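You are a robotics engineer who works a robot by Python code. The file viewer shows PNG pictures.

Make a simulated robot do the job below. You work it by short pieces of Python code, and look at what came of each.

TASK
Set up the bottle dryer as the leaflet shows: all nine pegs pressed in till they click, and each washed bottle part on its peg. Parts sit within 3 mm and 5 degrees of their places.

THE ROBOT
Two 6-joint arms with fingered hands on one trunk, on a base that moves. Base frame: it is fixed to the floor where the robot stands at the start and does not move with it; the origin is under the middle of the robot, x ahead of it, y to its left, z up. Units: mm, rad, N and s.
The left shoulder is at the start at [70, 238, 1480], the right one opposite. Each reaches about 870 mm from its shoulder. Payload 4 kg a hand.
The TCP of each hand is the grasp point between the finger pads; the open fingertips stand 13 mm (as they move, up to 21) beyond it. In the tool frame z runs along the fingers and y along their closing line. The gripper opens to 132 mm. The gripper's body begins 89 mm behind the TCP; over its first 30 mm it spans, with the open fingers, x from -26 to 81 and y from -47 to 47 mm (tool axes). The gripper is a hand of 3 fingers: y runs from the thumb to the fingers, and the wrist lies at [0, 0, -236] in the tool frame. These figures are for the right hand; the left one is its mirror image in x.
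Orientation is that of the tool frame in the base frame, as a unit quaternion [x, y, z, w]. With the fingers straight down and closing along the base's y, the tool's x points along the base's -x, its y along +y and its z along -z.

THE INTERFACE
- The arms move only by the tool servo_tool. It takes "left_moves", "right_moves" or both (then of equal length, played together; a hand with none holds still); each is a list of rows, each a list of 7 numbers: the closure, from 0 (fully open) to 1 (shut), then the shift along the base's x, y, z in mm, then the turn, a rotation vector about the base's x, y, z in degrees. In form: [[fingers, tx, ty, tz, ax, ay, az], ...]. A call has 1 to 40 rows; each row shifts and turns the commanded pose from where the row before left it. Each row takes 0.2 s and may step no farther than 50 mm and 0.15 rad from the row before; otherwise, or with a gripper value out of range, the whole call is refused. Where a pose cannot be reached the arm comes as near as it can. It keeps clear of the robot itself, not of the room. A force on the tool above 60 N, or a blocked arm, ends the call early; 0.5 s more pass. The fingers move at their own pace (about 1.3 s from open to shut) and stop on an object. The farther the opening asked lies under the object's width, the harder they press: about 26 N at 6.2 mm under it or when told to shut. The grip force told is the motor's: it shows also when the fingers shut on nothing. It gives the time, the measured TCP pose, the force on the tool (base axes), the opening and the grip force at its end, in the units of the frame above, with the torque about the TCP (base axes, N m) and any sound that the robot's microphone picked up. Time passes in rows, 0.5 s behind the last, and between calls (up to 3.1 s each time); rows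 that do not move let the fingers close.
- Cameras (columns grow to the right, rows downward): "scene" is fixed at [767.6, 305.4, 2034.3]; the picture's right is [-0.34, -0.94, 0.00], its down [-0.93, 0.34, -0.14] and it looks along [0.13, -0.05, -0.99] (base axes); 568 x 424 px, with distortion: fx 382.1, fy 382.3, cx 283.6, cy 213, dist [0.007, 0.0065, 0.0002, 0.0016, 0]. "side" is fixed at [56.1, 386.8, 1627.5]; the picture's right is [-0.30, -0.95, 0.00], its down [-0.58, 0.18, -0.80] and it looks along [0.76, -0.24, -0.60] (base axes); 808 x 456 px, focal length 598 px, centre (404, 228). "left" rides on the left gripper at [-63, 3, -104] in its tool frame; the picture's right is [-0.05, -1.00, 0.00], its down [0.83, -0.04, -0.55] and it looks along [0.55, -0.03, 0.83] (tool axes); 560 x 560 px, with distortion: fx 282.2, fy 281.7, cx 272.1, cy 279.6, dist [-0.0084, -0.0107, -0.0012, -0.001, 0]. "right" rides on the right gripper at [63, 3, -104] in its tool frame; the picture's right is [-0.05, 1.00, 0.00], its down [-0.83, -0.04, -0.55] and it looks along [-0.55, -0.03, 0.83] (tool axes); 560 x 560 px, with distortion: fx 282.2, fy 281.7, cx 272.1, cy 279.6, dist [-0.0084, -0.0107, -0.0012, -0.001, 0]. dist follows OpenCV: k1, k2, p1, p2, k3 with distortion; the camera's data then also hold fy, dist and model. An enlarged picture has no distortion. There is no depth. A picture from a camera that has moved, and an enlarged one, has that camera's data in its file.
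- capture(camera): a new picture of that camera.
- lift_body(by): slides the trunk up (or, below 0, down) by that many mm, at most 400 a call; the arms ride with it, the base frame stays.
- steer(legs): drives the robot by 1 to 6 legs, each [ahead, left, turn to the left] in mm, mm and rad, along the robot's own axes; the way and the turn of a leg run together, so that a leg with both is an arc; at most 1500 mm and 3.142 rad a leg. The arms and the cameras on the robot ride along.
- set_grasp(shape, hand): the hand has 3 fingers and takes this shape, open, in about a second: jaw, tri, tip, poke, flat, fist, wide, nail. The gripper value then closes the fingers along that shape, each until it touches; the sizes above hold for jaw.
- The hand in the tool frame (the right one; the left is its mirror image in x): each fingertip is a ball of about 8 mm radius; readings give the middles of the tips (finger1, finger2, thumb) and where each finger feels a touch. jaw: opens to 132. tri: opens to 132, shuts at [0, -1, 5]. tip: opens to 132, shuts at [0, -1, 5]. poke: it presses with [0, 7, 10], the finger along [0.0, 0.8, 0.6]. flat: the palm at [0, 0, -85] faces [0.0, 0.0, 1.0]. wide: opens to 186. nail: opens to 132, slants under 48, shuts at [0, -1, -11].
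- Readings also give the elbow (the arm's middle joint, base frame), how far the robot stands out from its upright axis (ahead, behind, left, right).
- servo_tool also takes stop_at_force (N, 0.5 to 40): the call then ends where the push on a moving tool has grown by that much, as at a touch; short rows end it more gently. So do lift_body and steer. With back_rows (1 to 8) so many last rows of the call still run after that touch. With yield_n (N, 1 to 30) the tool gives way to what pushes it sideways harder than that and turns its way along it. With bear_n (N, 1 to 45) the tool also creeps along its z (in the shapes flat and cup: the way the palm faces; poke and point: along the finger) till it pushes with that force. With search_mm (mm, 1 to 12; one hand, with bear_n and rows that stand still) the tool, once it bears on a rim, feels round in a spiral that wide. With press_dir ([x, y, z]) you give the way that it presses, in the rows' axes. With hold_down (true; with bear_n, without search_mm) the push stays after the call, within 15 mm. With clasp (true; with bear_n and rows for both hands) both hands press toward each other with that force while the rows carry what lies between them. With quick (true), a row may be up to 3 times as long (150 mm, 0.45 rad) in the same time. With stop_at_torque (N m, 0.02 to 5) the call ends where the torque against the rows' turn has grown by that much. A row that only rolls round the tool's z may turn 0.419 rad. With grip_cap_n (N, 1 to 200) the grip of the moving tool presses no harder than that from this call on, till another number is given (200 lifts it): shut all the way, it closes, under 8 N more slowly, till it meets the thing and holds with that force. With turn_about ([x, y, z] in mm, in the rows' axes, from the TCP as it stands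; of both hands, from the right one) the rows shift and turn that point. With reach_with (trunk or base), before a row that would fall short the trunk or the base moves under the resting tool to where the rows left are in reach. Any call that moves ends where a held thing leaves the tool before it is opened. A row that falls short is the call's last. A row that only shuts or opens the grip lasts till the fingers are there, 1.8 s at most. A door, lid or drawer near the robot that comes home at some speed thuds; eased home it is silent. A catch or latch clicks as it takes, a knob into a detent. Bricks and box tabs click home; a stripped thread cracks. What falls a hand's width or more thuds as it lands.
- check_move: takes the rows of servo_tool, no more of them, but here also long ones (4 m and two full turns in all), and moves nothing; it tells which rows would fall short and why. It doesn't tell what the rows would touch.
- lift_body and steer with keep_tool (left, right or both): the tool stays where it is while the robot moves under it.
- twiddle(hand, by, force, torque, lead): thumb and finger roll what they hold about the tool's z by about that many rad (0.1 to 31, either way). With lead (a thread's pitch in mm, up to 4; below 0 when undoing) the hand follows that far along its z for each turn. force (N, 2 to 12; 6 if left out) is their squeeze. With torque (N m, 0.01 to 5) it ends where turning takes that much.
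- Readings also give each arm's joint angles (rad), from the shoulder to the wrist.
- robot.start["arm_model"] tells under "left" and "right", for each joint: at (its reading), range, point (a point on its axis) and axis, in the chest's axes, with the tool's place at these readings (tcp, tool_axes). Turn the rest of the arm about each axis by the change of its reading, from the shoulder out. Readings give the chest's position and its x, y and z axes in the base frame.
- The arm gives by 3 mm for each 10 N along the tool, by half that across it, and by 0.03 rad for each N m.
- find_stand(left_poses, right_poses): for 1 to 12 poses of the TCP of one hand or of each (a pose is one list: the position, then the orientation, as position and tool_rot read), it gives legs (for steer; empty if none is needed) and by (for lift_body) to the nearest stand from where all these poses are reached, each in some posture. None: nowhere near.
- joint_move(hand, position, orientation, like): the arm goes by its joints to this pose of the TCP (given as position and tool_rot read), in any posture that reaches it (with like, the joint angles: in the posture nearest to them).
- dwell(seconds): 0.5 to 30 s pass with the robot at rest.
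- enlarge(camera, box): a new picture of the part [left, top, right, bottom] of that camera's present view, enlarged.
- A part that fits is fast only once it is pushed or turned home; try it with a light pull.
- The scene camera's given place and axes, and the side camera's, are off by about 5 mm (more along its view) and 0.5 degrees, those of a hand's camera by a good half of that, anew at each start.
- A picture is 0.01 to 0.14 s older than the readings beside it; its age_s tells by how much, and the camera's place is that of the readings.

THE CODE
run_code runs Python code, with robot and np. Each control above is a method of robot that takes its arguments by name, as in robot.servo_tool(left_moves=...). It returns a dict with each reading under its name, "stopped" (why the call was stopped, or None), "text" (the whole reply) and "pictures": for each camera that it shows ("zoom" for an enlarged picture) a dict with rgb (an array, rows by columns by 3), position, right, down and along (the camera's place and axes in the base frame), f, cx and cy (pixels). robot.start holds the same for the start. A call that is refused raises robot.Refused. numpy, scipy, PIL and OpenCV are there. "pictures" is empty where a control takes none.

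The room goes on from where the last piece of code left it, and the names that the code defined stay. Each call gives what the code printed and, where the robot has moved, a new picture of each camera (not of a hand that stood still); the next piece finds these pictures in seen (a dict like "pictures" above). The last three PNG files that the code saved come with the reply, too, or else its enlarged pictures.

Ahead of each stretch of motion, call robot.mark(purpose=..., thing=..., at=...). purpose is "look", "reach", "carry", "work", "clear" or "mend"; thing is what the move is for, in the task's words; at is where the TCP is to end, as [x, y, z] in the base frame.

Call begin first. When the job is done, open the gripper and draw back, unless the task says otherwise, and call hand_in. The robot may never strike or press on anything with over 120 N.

Request:
begin()

```text
The code runs in /workdir/runs/start0.
time: 0.0
left_position: [580.7, 222.3, 1085.4]
left_tool_rot: [0.001, 1.0, 0.0, -0.001]
left_ft_force: [-0.7, 0.3, 0.1]
left_moment: [0.04, 0.0, 0.0]
left_finger_gap: 132.2
left_finger_force: 0.0
left_shape: jaw
left_fingertips: [[-11.7, 74.3, 5.3], [11.8, 73.8, 4.6], [0.0, -75.4, 3.7]]
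left_joint angles: [0.592, -0.038, 0.0, 1.368, -0.035, -1.958, 1.58]
left_elbow: [271.8, 225.9, 1234.0]
right_position: [494.2, -212.1, 1055.7]
right_tool_rot: [0.0, 1.0, 0.0, 0.0]
right_ft_force: [-0.3, 0.7, -0.6]
right_moment: [0.0, 0.03, -0.02]
right_finger_gap: 131.9
right_finger_force: 0.1
right_shape: jaw
right_fingertips: [[12.0, 73.4, 5.5], [-12.4, 73.6, 5.3], [-0.2, -74.5, 3.6]]
right_joint angles: [0.302, -0.086, 0.0, 1.716, -0.091, -2.014, -1.585]
right_elbow: [193.8, -210.4, 1184.7]
trunk travel left (down, up): [-926.0, 14.0]
robot x, y, heading: [0.1, 1.6, 0.002]
stands out: [668.0, 235.0, 305.0, 297.0]
chest position: [4.4, 0.3, 1480.5]
chest axes: [[1.0, 0.0, -0.0028], [0.0, 1.0, -0.0001], [0.0028, 0.0001, 1.0]]
at 0 s; pictures: scene, right, left, side
```

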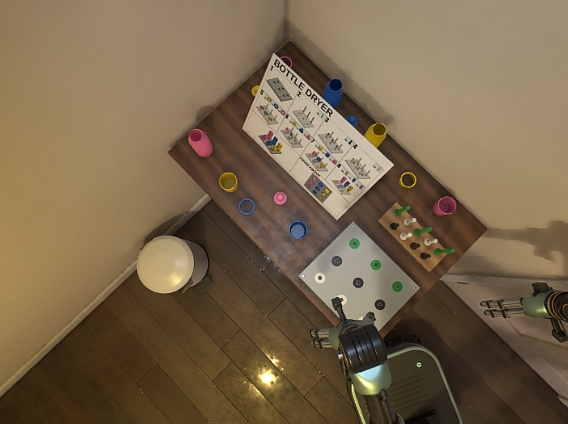

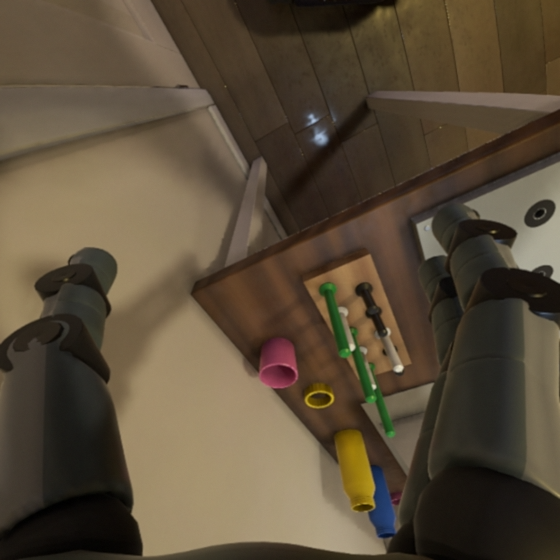

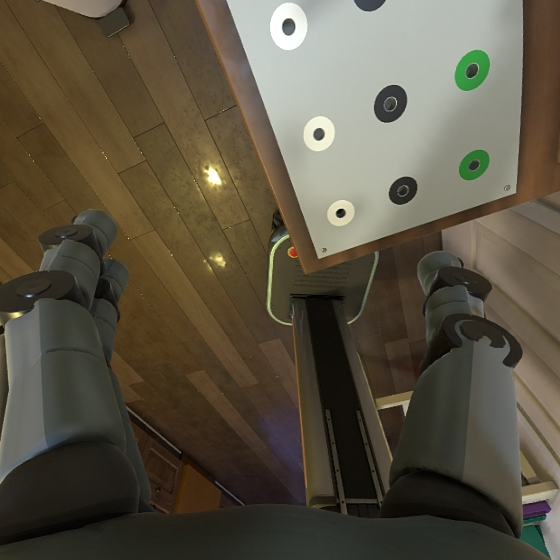

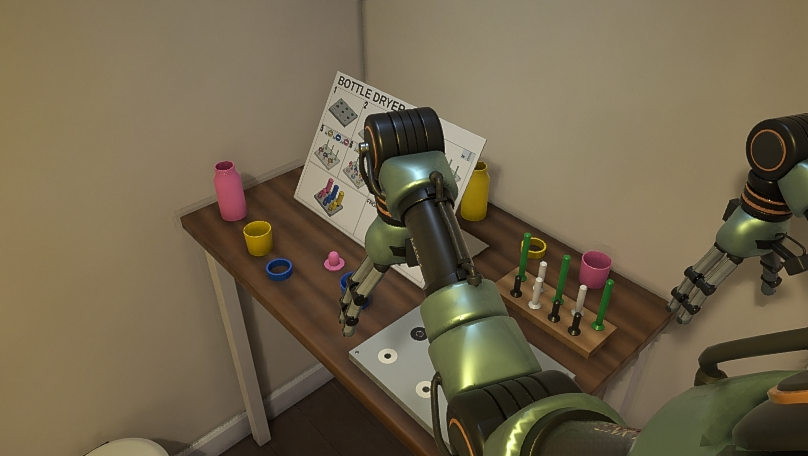

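```python
from PIL import Image
import json
print(robot.start.keys())
print(robot.start['arm_model'])
def save(pic,name): Image.fromarray(pic['rgb']).save(name)
r=robot.enlarge(camera='scene',box=[235,45,405,225]); 
z=r['pictures']['zoom']; print(z['rgb'].shape,{k:v for k,v in z.items() if k!='rgb'})
save(z,'a.png')
r=robot.enlarge(camera='scene',box=[290,160,490,340]); save(r['pictures']['zoom'],'b.png')
r=robot.enlarge(camera='side',box=[280,60,500,290]); save(r['pictures']['zoom'],'c.png')
```

```text
dict_keys(['stopped', 'text', 'time', 'left_position', 'left_tool_rot', 'left_ft_force', 'left_moment', 'left_finger_gap', 'left_finger_force', 'left_shape', 'left_fingertips', 'left_joint angles', 'left_elbow', 'right_position', 'right_tool_rot', 'right_ft_force', 'right_moment', 'right_finger_gap', 'right_finger_force', 'right_shape', 'right_fingertips', 'right_joint angles', 'right_elbow', 'trunk travel left (down, up)', 'robot x, y, heading', 'stands out', 'chest position', 'chest axes', 'pictures', 'arm_model'])
{'left': {'at': [0.59167, -0.03857, 0.0, 1.36851, -0.03456, -1.95826, 1.57917], 'range': [[-1.15192, 2.96706], [-0.40143, 2.56563], [0.0, 0.0], [0.03491, 2.51327], [-2.86234, 2.86234], [-2.00713, 2.00713], [-3.00197, 3.00197]], 'point': [[65.8, 167.8, 0.6], [65.8, 237.6, 0.6], [119.6, 233.9, -79.0], [270.0, 225.3, -248.0], [374.7, 223.4, -237.0], [572.9, 221.7, -155.0], [573.1, 221.7, -210.0]], 'axis': [[0.0, -1.0, -0.0001], [0.8285, 0.0, 0.56], [0.0, 0.0, 0.0], [-0.0216, -0.9993, 0.0318], [-0.924, 0.0078, -0.3822], [-0.0084, -1.0, -0.0001], [-0.0047, -0.0001, 1.0]], 'slides': [False, False, False, False, False, False, False], 'tcp': [574.0, 221.7, -391.4], 'tool_axes': [[-1.0, 0.0, -0.0047], [0.0, 1.0, 0.0001], [0.0047, 0.0001, -1.0]]}, 'right': {'at': [0.30142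, -0.08552, 0.0, 1.71479, -0.09041, -2.01341, -1.58441], 'range': [[-1.15192, 2.96706], [-0.40143, 2.56563], [0.0, 0.0], [0.03491, 2.51327], [-2.86234, 2.86234], [-2.00713, 2.00713], [-3.00197, 3.00197]], 'point': [[65.8, -168.0, 0.6], [65.8, -237.8, 0.6], [94.5, -229.5, -90.8], [190.0, -210.4, -295.1], [294.0, -209.1, -278.3], [487.3, -211.7, -185.4], [487.6, -211.7, -240.4]], 'axis': [[0.0, -1.0, -0.0001], [-0.9541, 0.0, -0.2996], [0.0, 0.0, 0.0], [0.0256, -0.9963, -0.0815], [0.9013, -0.0123, 0.4329], [-0.0136, -0.9999, -0.0001], [0.0051, 0.0, -1.0]], 'slides': [False, False, False, False, False, False, False], 'tcp': [488.5, -211.7, -421.7], 'tool_axes': [[-1.0, 0.0, -0.0051], [0.0, 1.0, 0.0], [0.0051, 0.0, -1.0]]}}
(421, 568, 3) {'position': array([ 767.6,  305.4, 2034.3]), 'right': array([-0.3406, -0.9402,  0.    ]), 'down': array([-0.9308,  0.3372, -0.1413]), 'along': array([ 0.1328, -0.0481, -0.99  ]), 'f': 895.2, 'cx': 199.0, 'cy': 393.0, 'age_s': 0.109}
at 0 s; pictures: a.png, b.png, c.png
```

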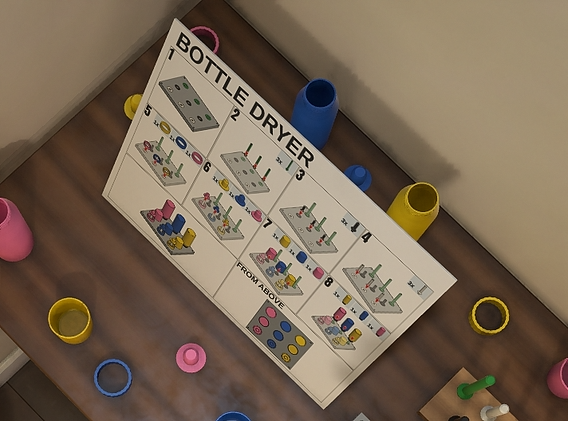

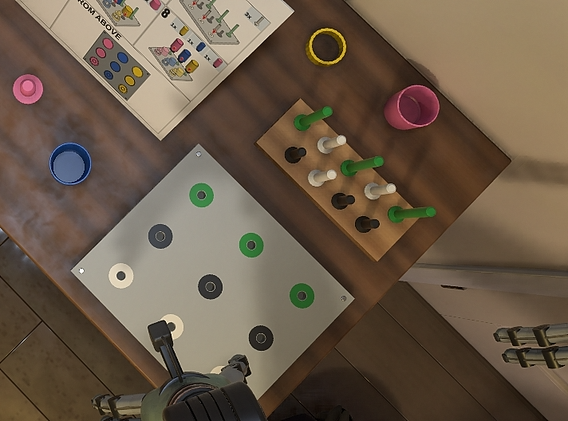

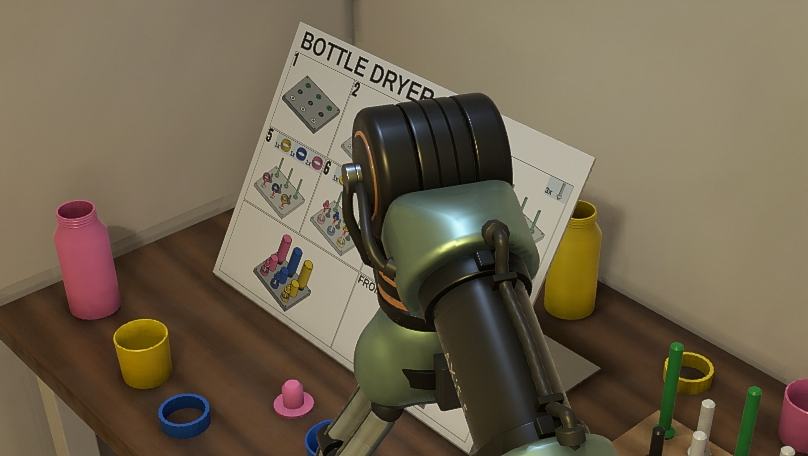

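```python
import cv2
def proj(pic,P):
    P=np.atleast_2d(np.array(P,float))-pic['position']
    x=P@pic['right']; y=P@pic['down']; z=P@pic['along']
    x=x/z;y=y/z
    if 'dist' in pic and pic['dist'] is not None:
        k1,k2,p1,p2,k3=pic['dist']; r2=x*x+y*y
        d=1+k1*r2+k2*r2**2+k3*r2**3
        x,y=x*d+2*p1*x*y+p2*(r2+2*x*x), y*d+p1*(r2+2*y*y)+2*p2*x*y
    return np.c_[pic['f']*x+pic['cx'],pic.get('fy',pic['f'])*y+pic['cy']]
def ray(pic,uv):
    u,v=uv
    x=(u-pic['cx'])/pic['f']; y=(v-pic['cy'])/pic.get('fy',pic['f'])
    if 'dist' in pic and pic['dist'] is not None:
        K=np.eye(3); x,y=cv2.undistortPoints(np.array([[[x,y]]],float),K,np.array(pic['dist'],float))[0,0]
    d=pic['right']*x+pic['down']*y+pic['along']
    return np.array(pic['position'],float),d/np.linalg.norm(d)
def onz(pic,uv,z):
    o,d=ray(pic,uv); return o+d*(z-o[2])/d[2]
def tri(obs):
    A=np.zeros((3,3));b=np.zeros(3)
    for p,uv in obs:
        o,d=ray(p,uv);M=np.eye(3)-np.outer(d,d);A+=M;b+=M@o
    X=np.linalg.solve(A,b)
    return X,[float(np.linalg.norm(np.cross(X-ray(p,uv)[0],ray(p,uv)[1]))) for p,uv in obs]
S0=robot.start['pictures']
print({k:v for k,v in S0['scene'].items() if k!='rgb'})
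def mosaic(cam,box,scale=6):
    base=robot.capture(camera=cam)['pictures'][cam]
    H,W=base['rgb'].shape[:2]
    tw,th=W/scale,H/scale
    f=base['f']*scale
    out=np.zeros((int((box[3]-box[1])*scale),int((box[2]-box[0])*scale),3),np.uint8)
    cx=(base['cx']-box[0])*scale; cy=(base['cy']-box[1])*scale
    y=box[1]
    while y<box[3]:
        x=box[0]
        while x<box[2]:
            xx=min(x,W-tw-1);yy=min(y,H-th-1)
            z=robot.enlarge(camera=cam,box=[int(xx),int(yy),int(xx+tw),int(yy+th)])['pictures']['zoom']
            s=f/z['f']
            M=np.array([[s,0,cx-s*z['cx']],[0,s,cy-s*z['cy']]])
            w=cv2.warpAffine(z['rgb'],M,(out.shape[1],out.shape[0]),flags=cv2.INTER_CUBIC)
            m=cv2.warpAffine(np.ones(z['rgb'].shape[:2],np.uint8),M,(out.shape[1],out.shape[0]),flags=cv2.INTER_NEAREST)
            m=cv2.erode(m,np.ones((5,5),np.uint8))>0
            out[m]=w[m]
            x+=tw*0.9
        y+=th*0.9
    return dict(rgb=out,position=z['position'],right=z['right'],down=z['down'],along=z['along'],f=f,cx=cx,cy=cy)
M0=mosaic('scene',[160,30,500,350])
save(M0,'a.png')
print(M0['rgb'].shape)
```

```text
{'position': array([ 767.6,  305.4, 2034.3]), 'right': array([-0.3406, -0.9402,  0.    ]), 'down': array([-0.9308,  0.3372, -0.1413]), 'along': array([ 0.1328, -0.0481, -0.99  ]), 'f': 382.1, 'cx': 283.6, 'cy': 213.0, 'fy': 382.3, 'dist': array([0.007 , 0.0065, 0.0002, 0.0016, 0.    ]), 'model': 'radial', 'age_s': 0.109}
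(1920, 2040, 3)
at 0 s; pictures: none, as the robot has not moved
```

View /workdir/runs/start0/a.png

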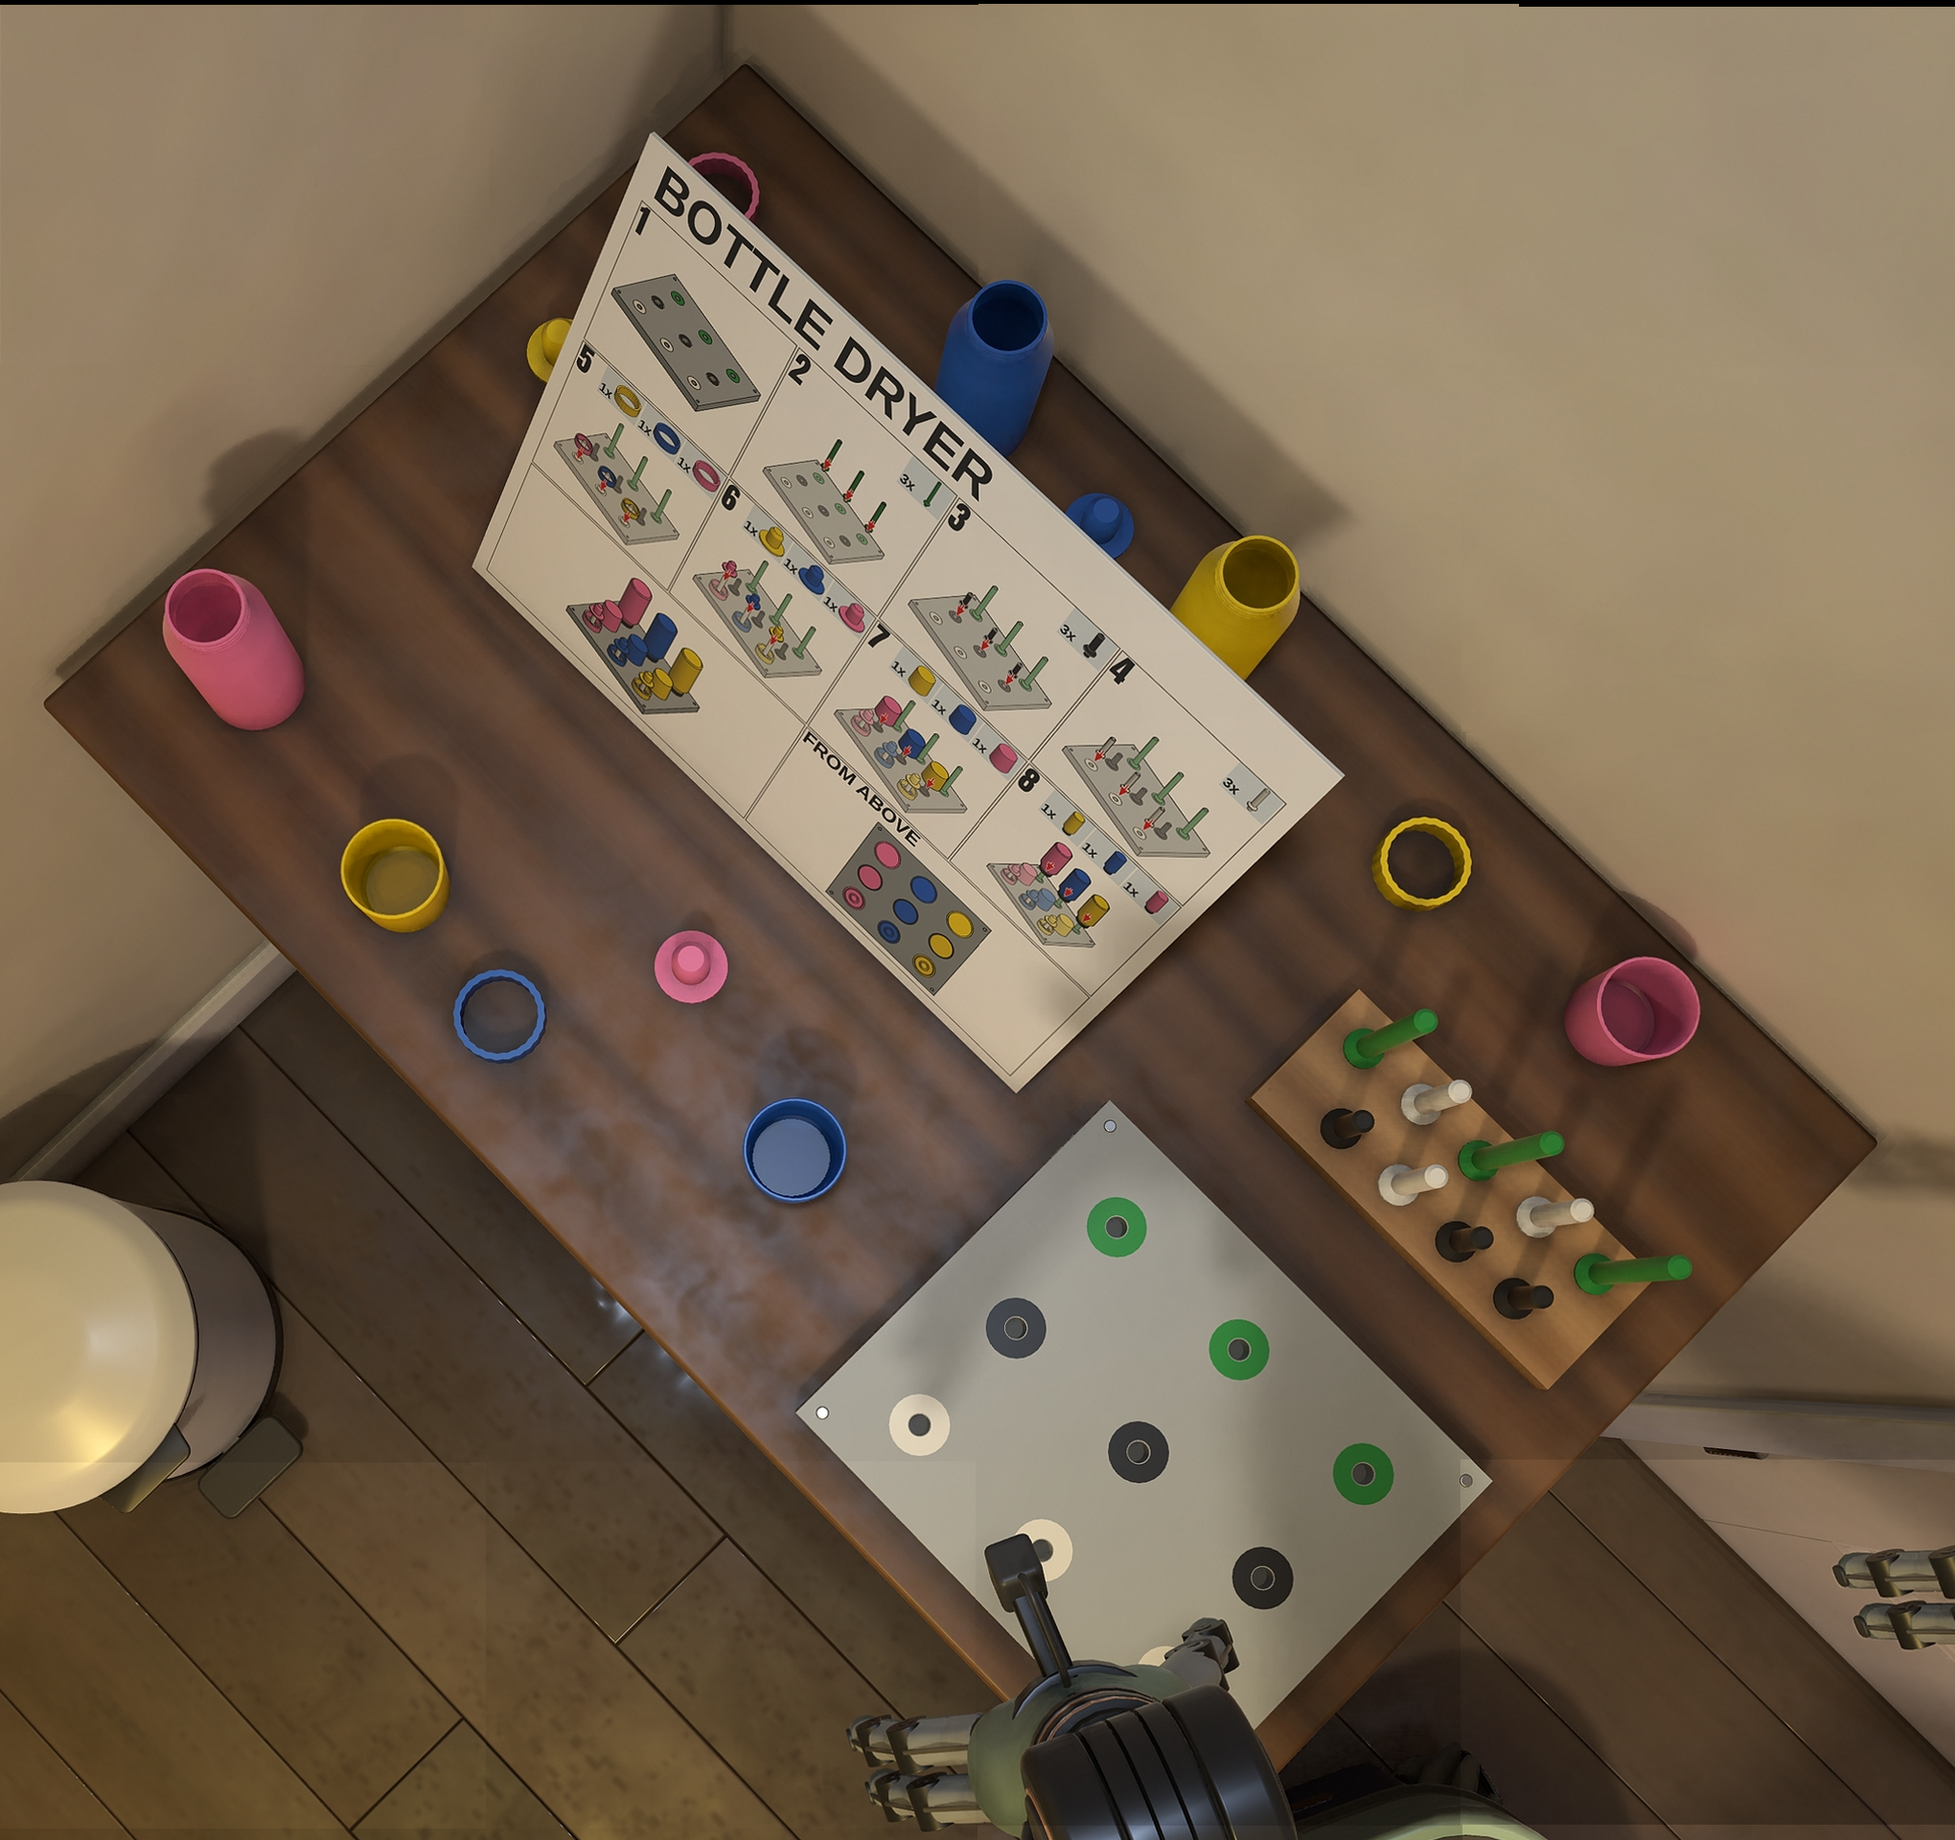

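```python
k=2040/1988
src=np.float32([[663,135],[1367,789],[1033,1110],[481,576]])*k
dst=np.float32([[0,0],[2000,0],[2000,1400],[0,1400]])
H=cv2.getPerspectiveTransform(src,dst)
L=cv2.warpPerspective(M0['rgb'],H,(2000,1400),flags=cv2.INTER_CUBIC)
Image.fromarray(L).save('a.png')
M1=mosaic('side',[170,60,680,430],5)
save(M1,'b.png')
```

```text
at 0 s; pictures: a.png
```

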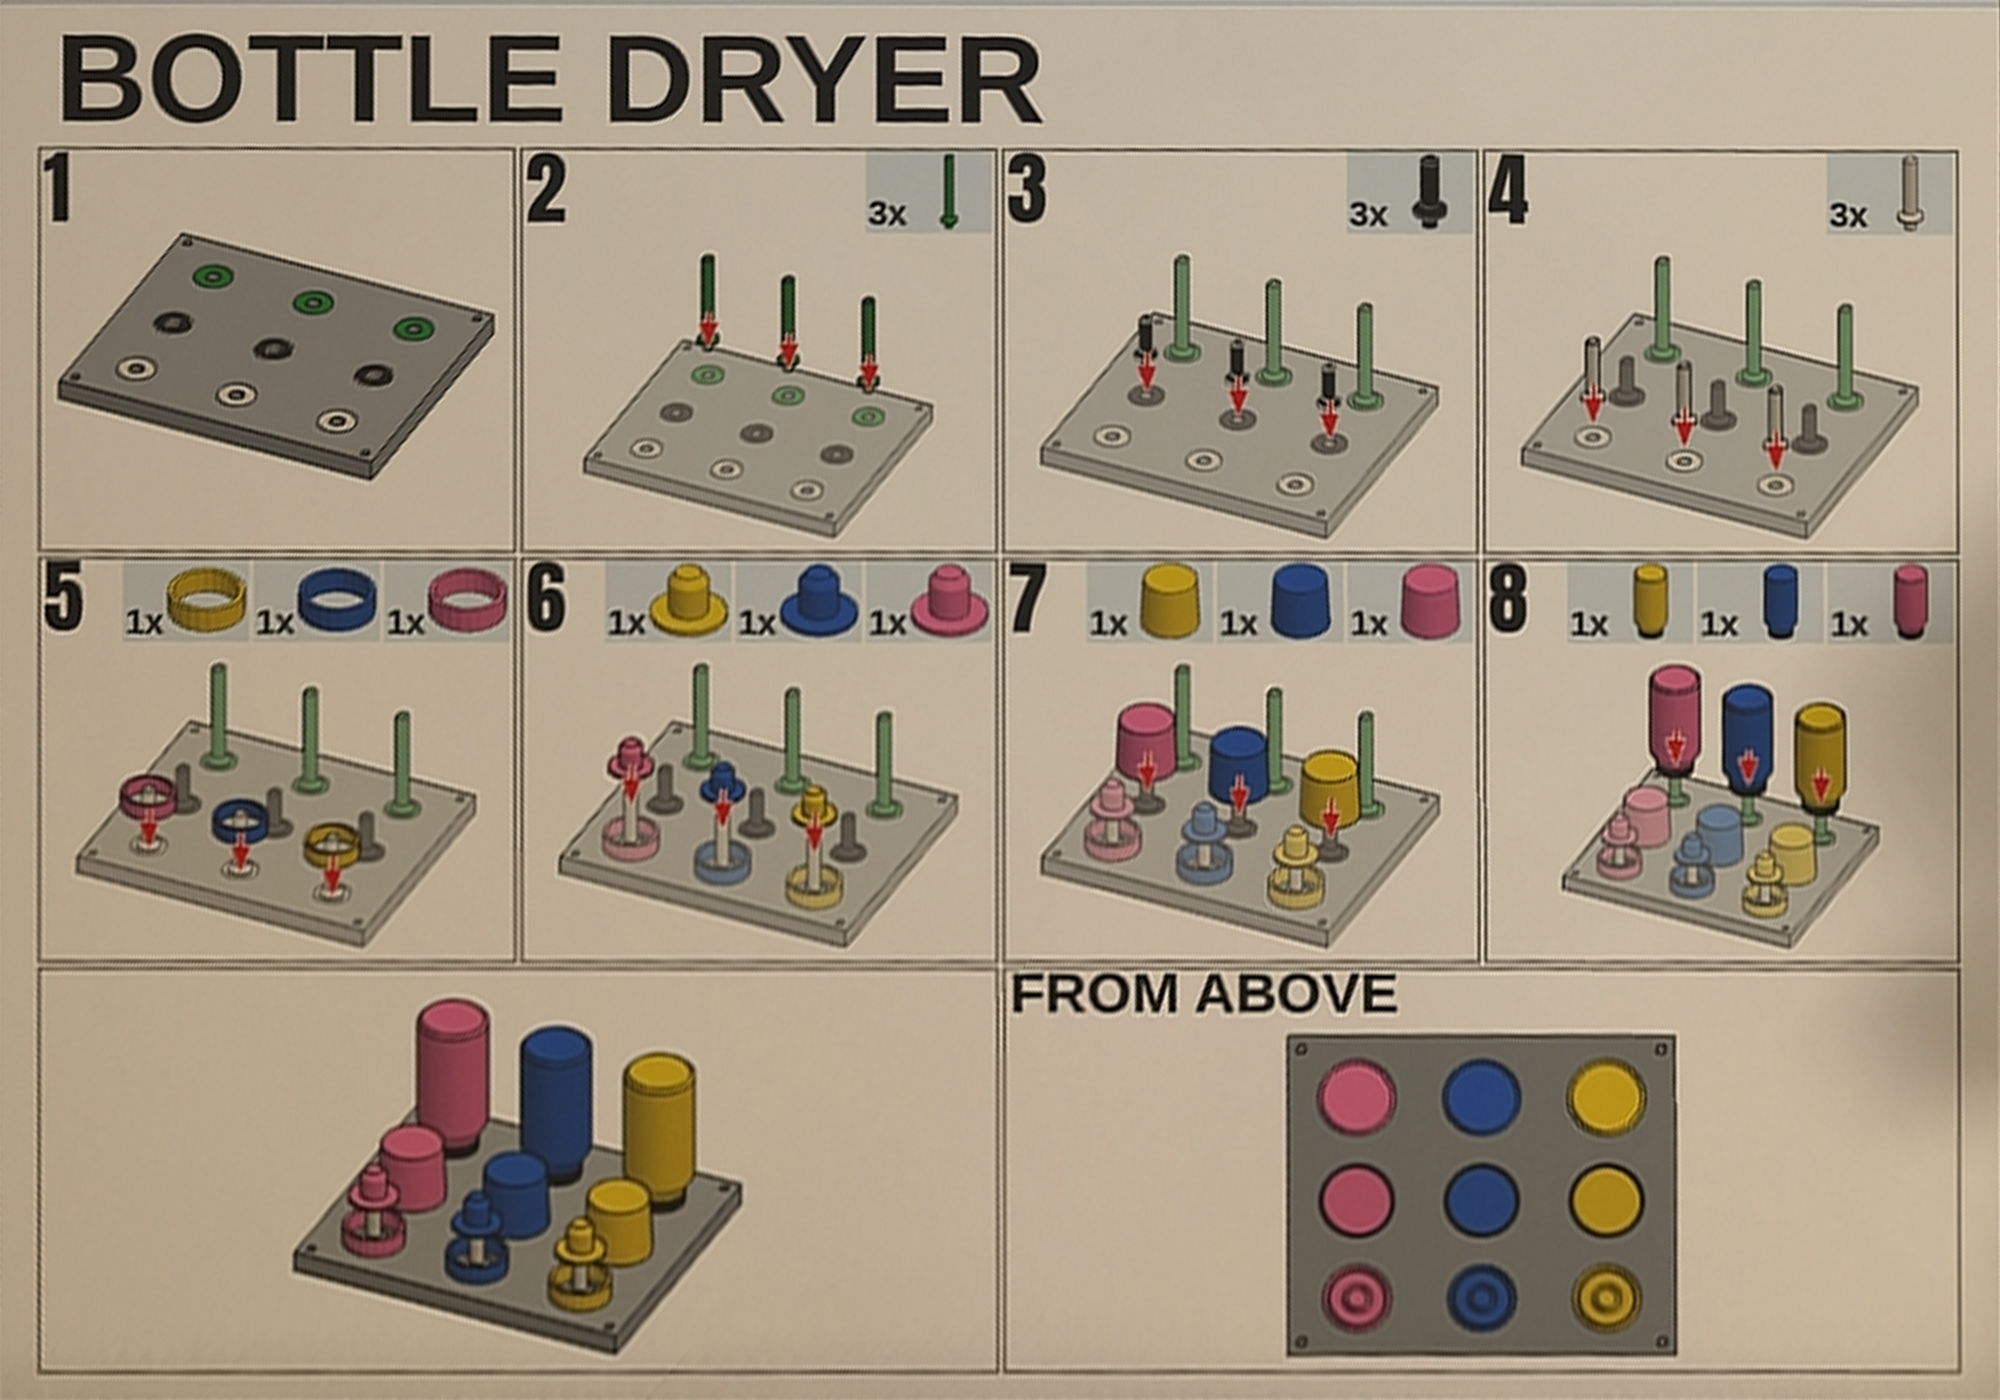

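View /workdir/runs/start0/a.png

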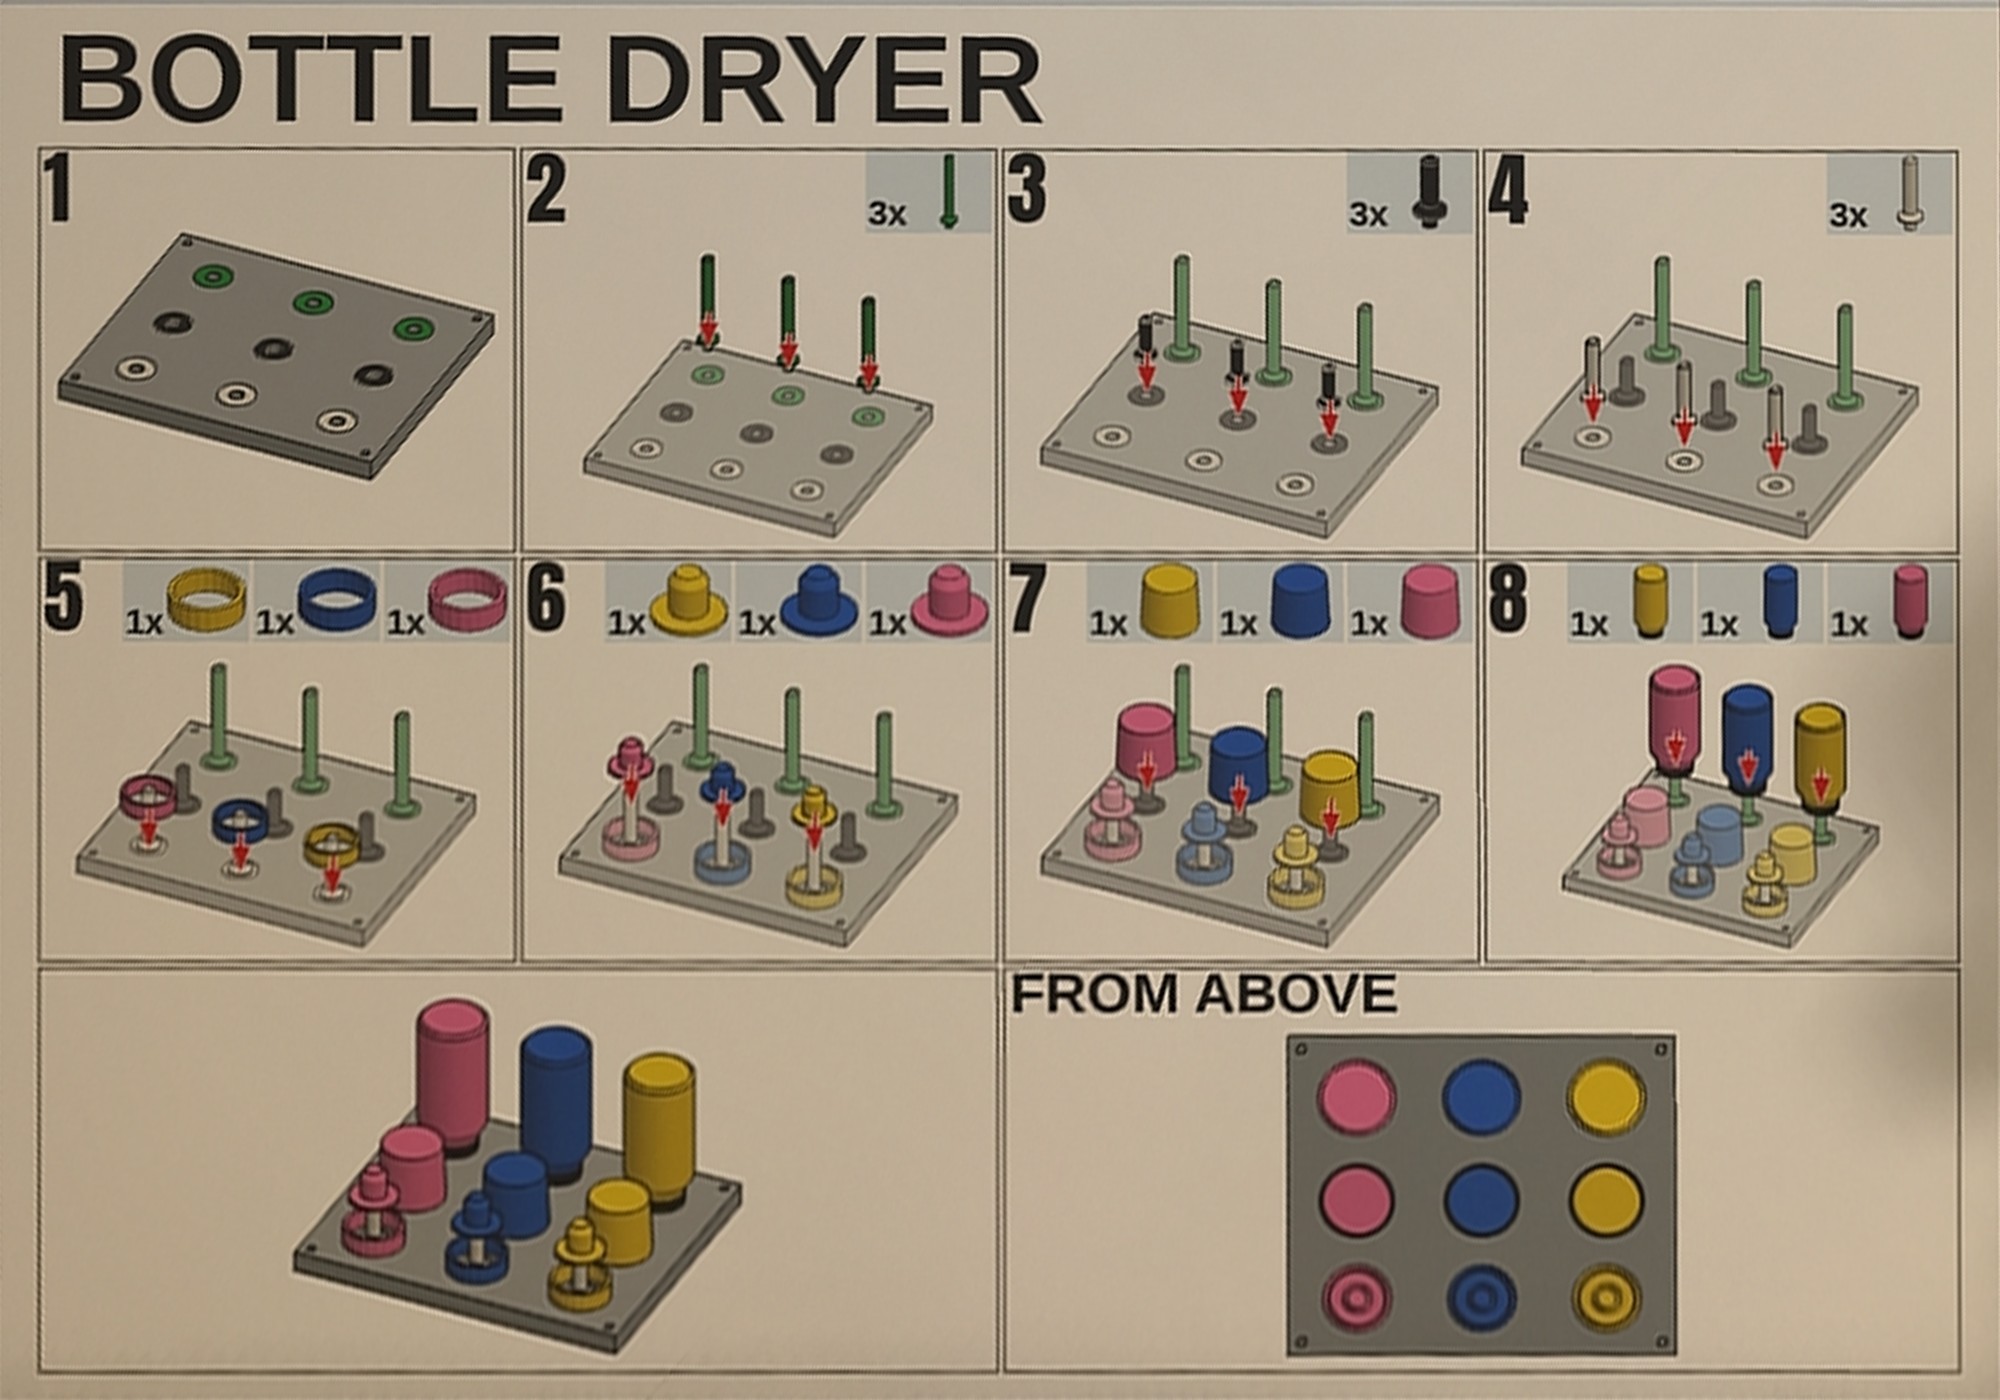

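View /workdir/runs/start0/b.png

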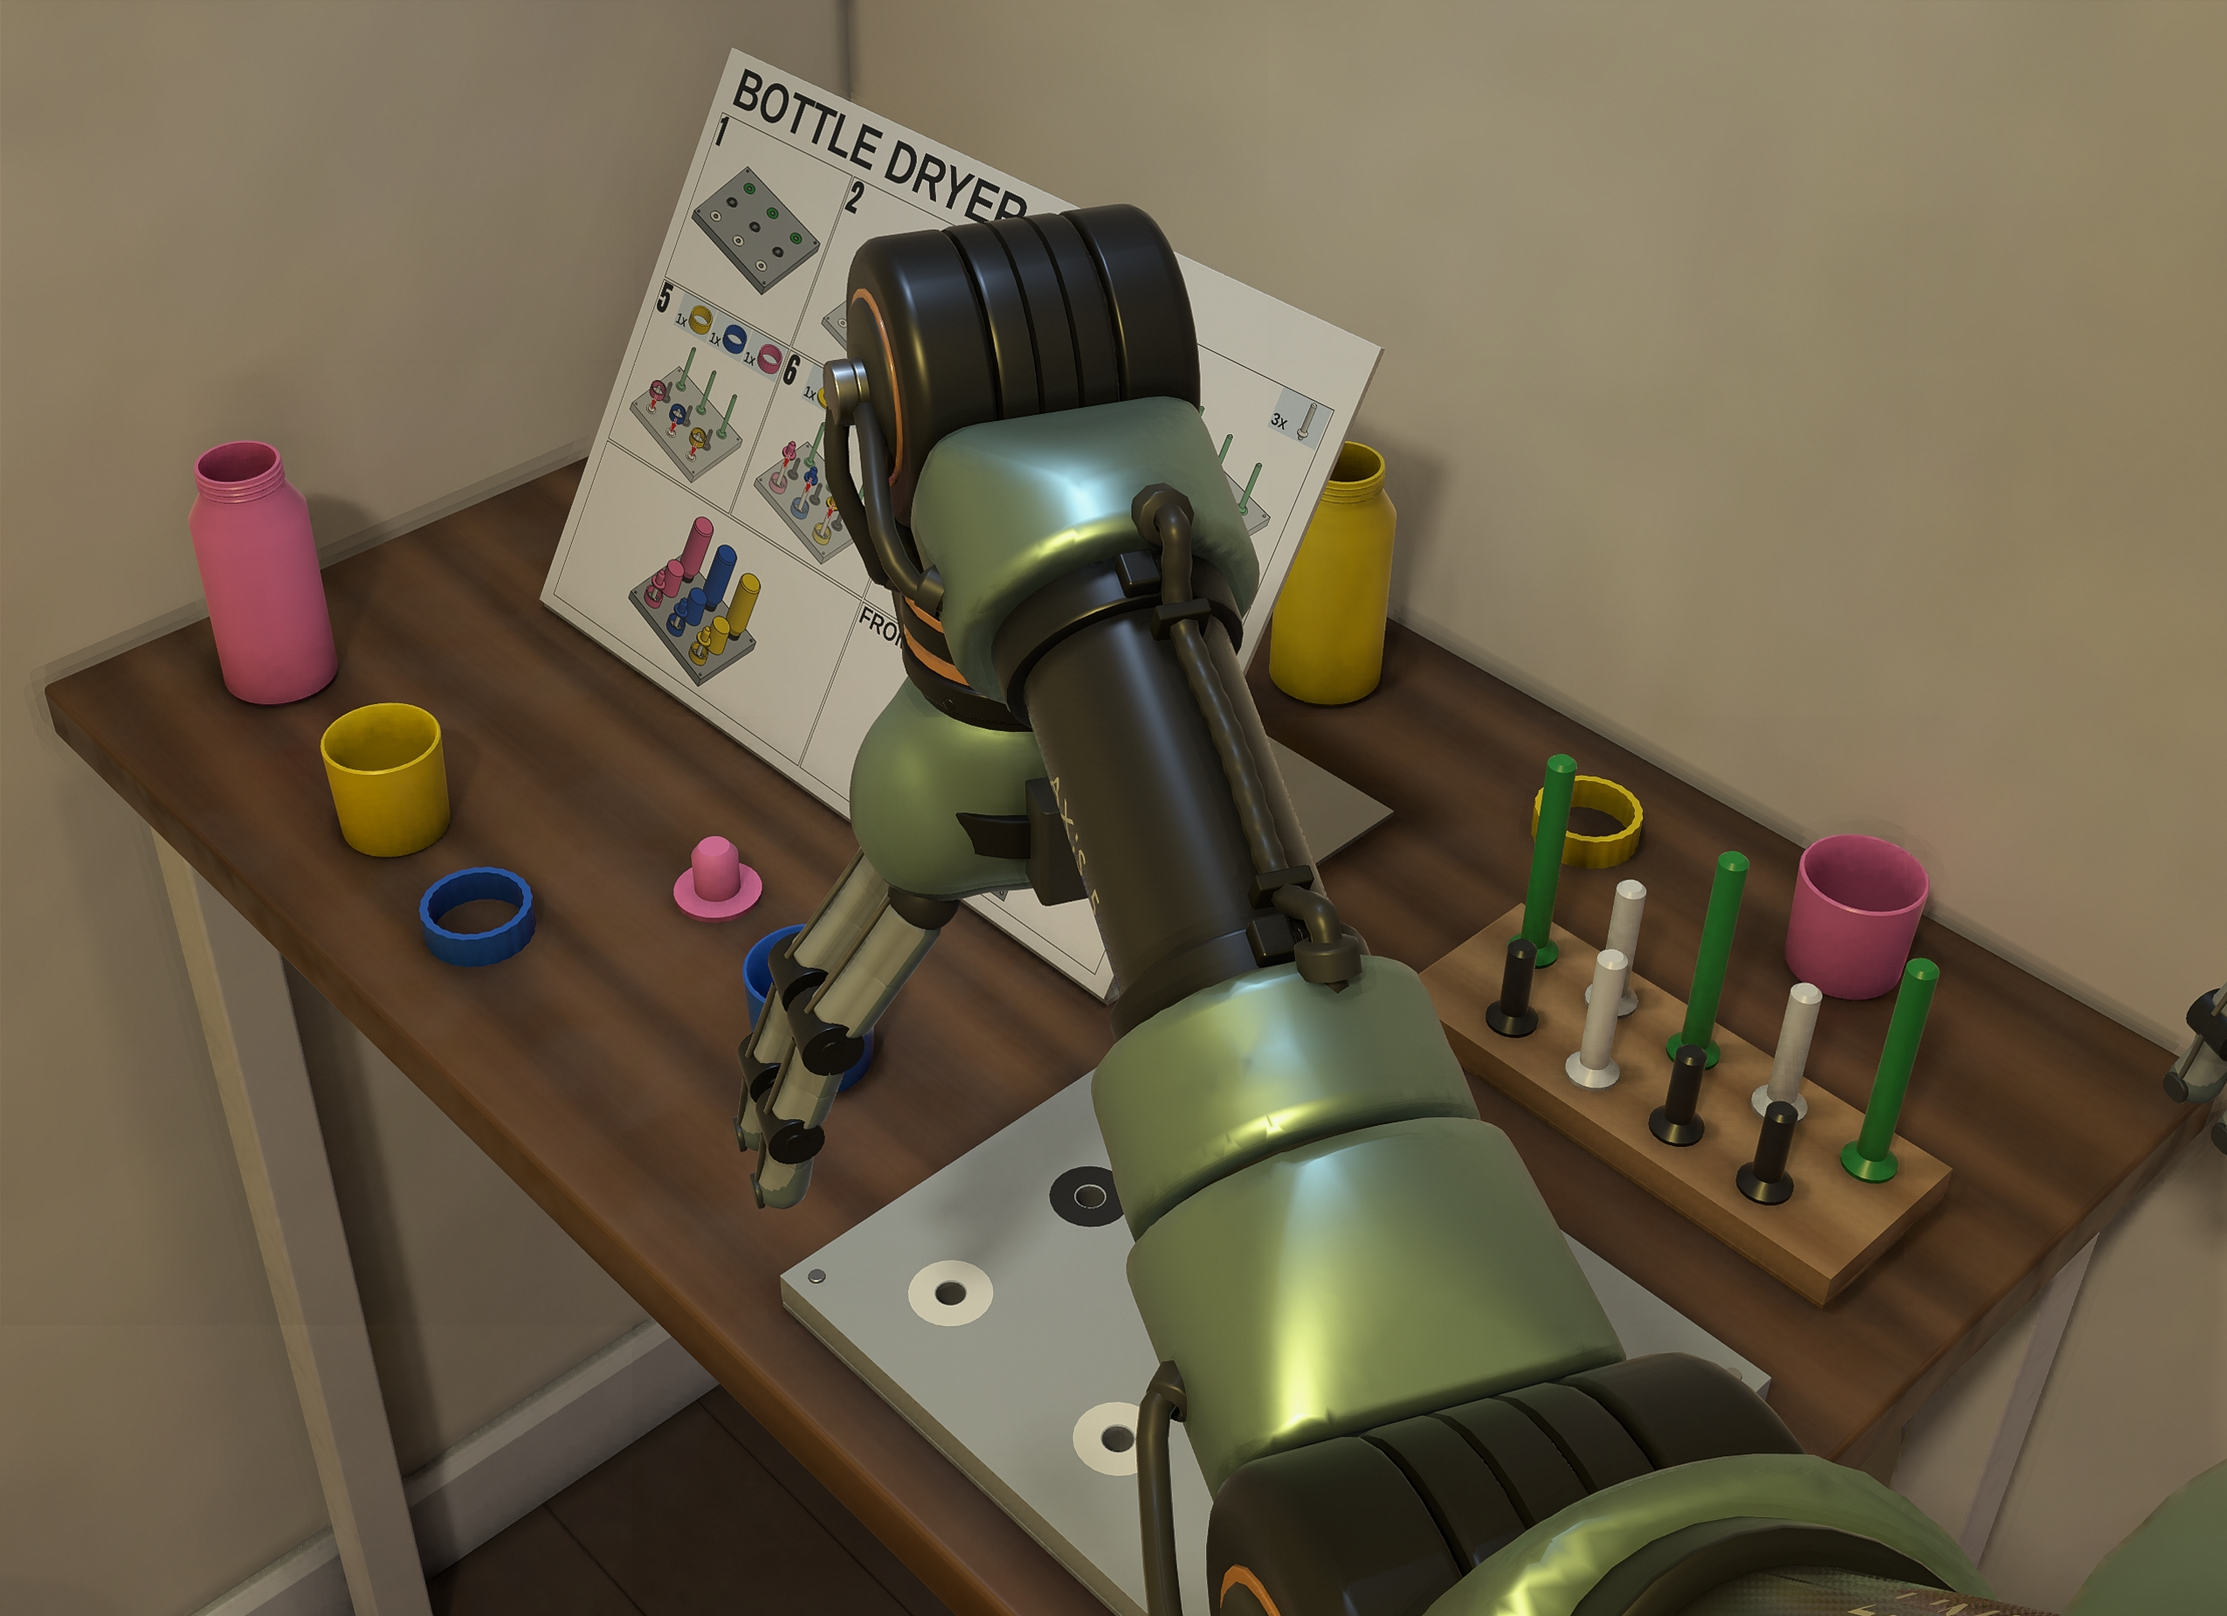

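```python
np.set_printoptions(precision=1,suppress=True,linewidth=160)
k0=2040/1988;k1=2550/2268
pts={'leafTL':((663,135),(745,49)),'leafTR':((1367,789),(1408,354)),'leafBL':((481,576),(551,610)),'leafBR':((1033,1110),(1127,1018)),
'tableFL':((45,715),(47,703)),'pinkbottleTop':((209,617),(244,470)),'ycapTop':((400,883),(388,751)),'bringTop':((508,1033),(486,918)),
'pteatTop':((702,974),(728,861)),'W0':((935,1448),(968,1316)),'K0':((1033,1350),(1110,1217)),'W1':((1059,1576),(1138,1464)),'plateFL':((809,1436),(795,1299)),'plateBR':((1518,1506),(1803,1402)),
'g0top':((1450,1037),(1590,775)),'g1top':((1578,1162),(1765,875)),'g2top':((1708,1288),(1958,985)),
'w0top':((1485,1109),(1661,903)),'w1top':((1461,1196),(1642,974)),'w2top':((1609,1230),(1839,1009)),
'k0top':((1386,1139),(1549,963)),'k1top':((1507,1258),(1722,1072)),'k2top':((1569,1318),(1814,1130)),
'blockNR':((1574,1412),(1863,1302)),'blockFL':((1382,1006),(1550,919)),'pcapTop':((1677,1024),(1897,890)),'yringTop':((1449,876),(1618,821)),'ybottleTop':((1281,583),(1373,470))}
P={}
for n,(a,b) in pts.items():
    X,e=tri([(M0,np.array(a)*k0),(M1,np.array(b)*k1)]);P[n]=X;print(n,X,np.array(e))
MR=mosaic('right',[180,180,560,550],4); save(MR,'c.png')
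ML=mosaic('left',[200,0,560,280],4); save(ML,'d.png')
```

```text
leafTL [1294.1  147.5 1113. ] [4.5 4.5]
leafTR [ 911.7  -36.1 1112.7] [1.3 1.3]
leafBL [1233.4  283.3  845.8] [3.8 3.8]
leafBR [850.3  98.8 843.6] [0.5 0.5]
tableFL [1244.8  538.   832.7] [4.6 4.6]
pinkbottleTop [1211.4  419.9  968. ] [3.9 3.9]
ycapTop [1071.5  378.7  891.7] [3.8 3.8]
bringTop [983.7 351.8 856. ] [2.7 2.7]
pteatTop [976.4 243.7 867.9] [2.2 2.2]
W0 [701.4 212.7 855.3] [0.8 0.8]
K0 [731.3 146.6 857.1] [0.6 0.6]
W1 [618.4 174.7 854.9] [0. 0.]
plateFL [729.5 272.5 854.5] [1.1 1.1]
plateBR [570.5 -62.3 857.7] [1.1 1.1]
g0top [806.2 -82.4 966.7] [0.3 0.3]
g1top [ 729.  -117.8  966.2] [0.4 0.4]
g2top [ 652.  -153.4  965.6] [1.1 1.1]
w0top [ 768.  -100.4  924.8] [0. 0.]
w1top [731.7 -72.7 924.6] [0.2 0.2]
w2top [ 690.8 -135.8  924.3] [0.7 0.7]
k0top [771.  -55.1 901.7] [0.3 0.3]
k1top [693.8 -90.8 900.9] [0.5 0.5]
k2top [ 655.2 -108.6  900.8] [0.6 0.6]
blockNR [ 605.1 -108.   858.2] [1. 1.]
blockFL [837.9 -93.4 860.6] [0.3 0.3]
pcapTop [ 775.2 -221.1  895.6] [0.2 0.2]
yringTop [ 891.2 -154.   860.7] [0.3 0.3]
ybottleTop [1045.2  -88.7  972.2] [0.7 0.7]
at 0 s; pictures: c.png, d.png
```

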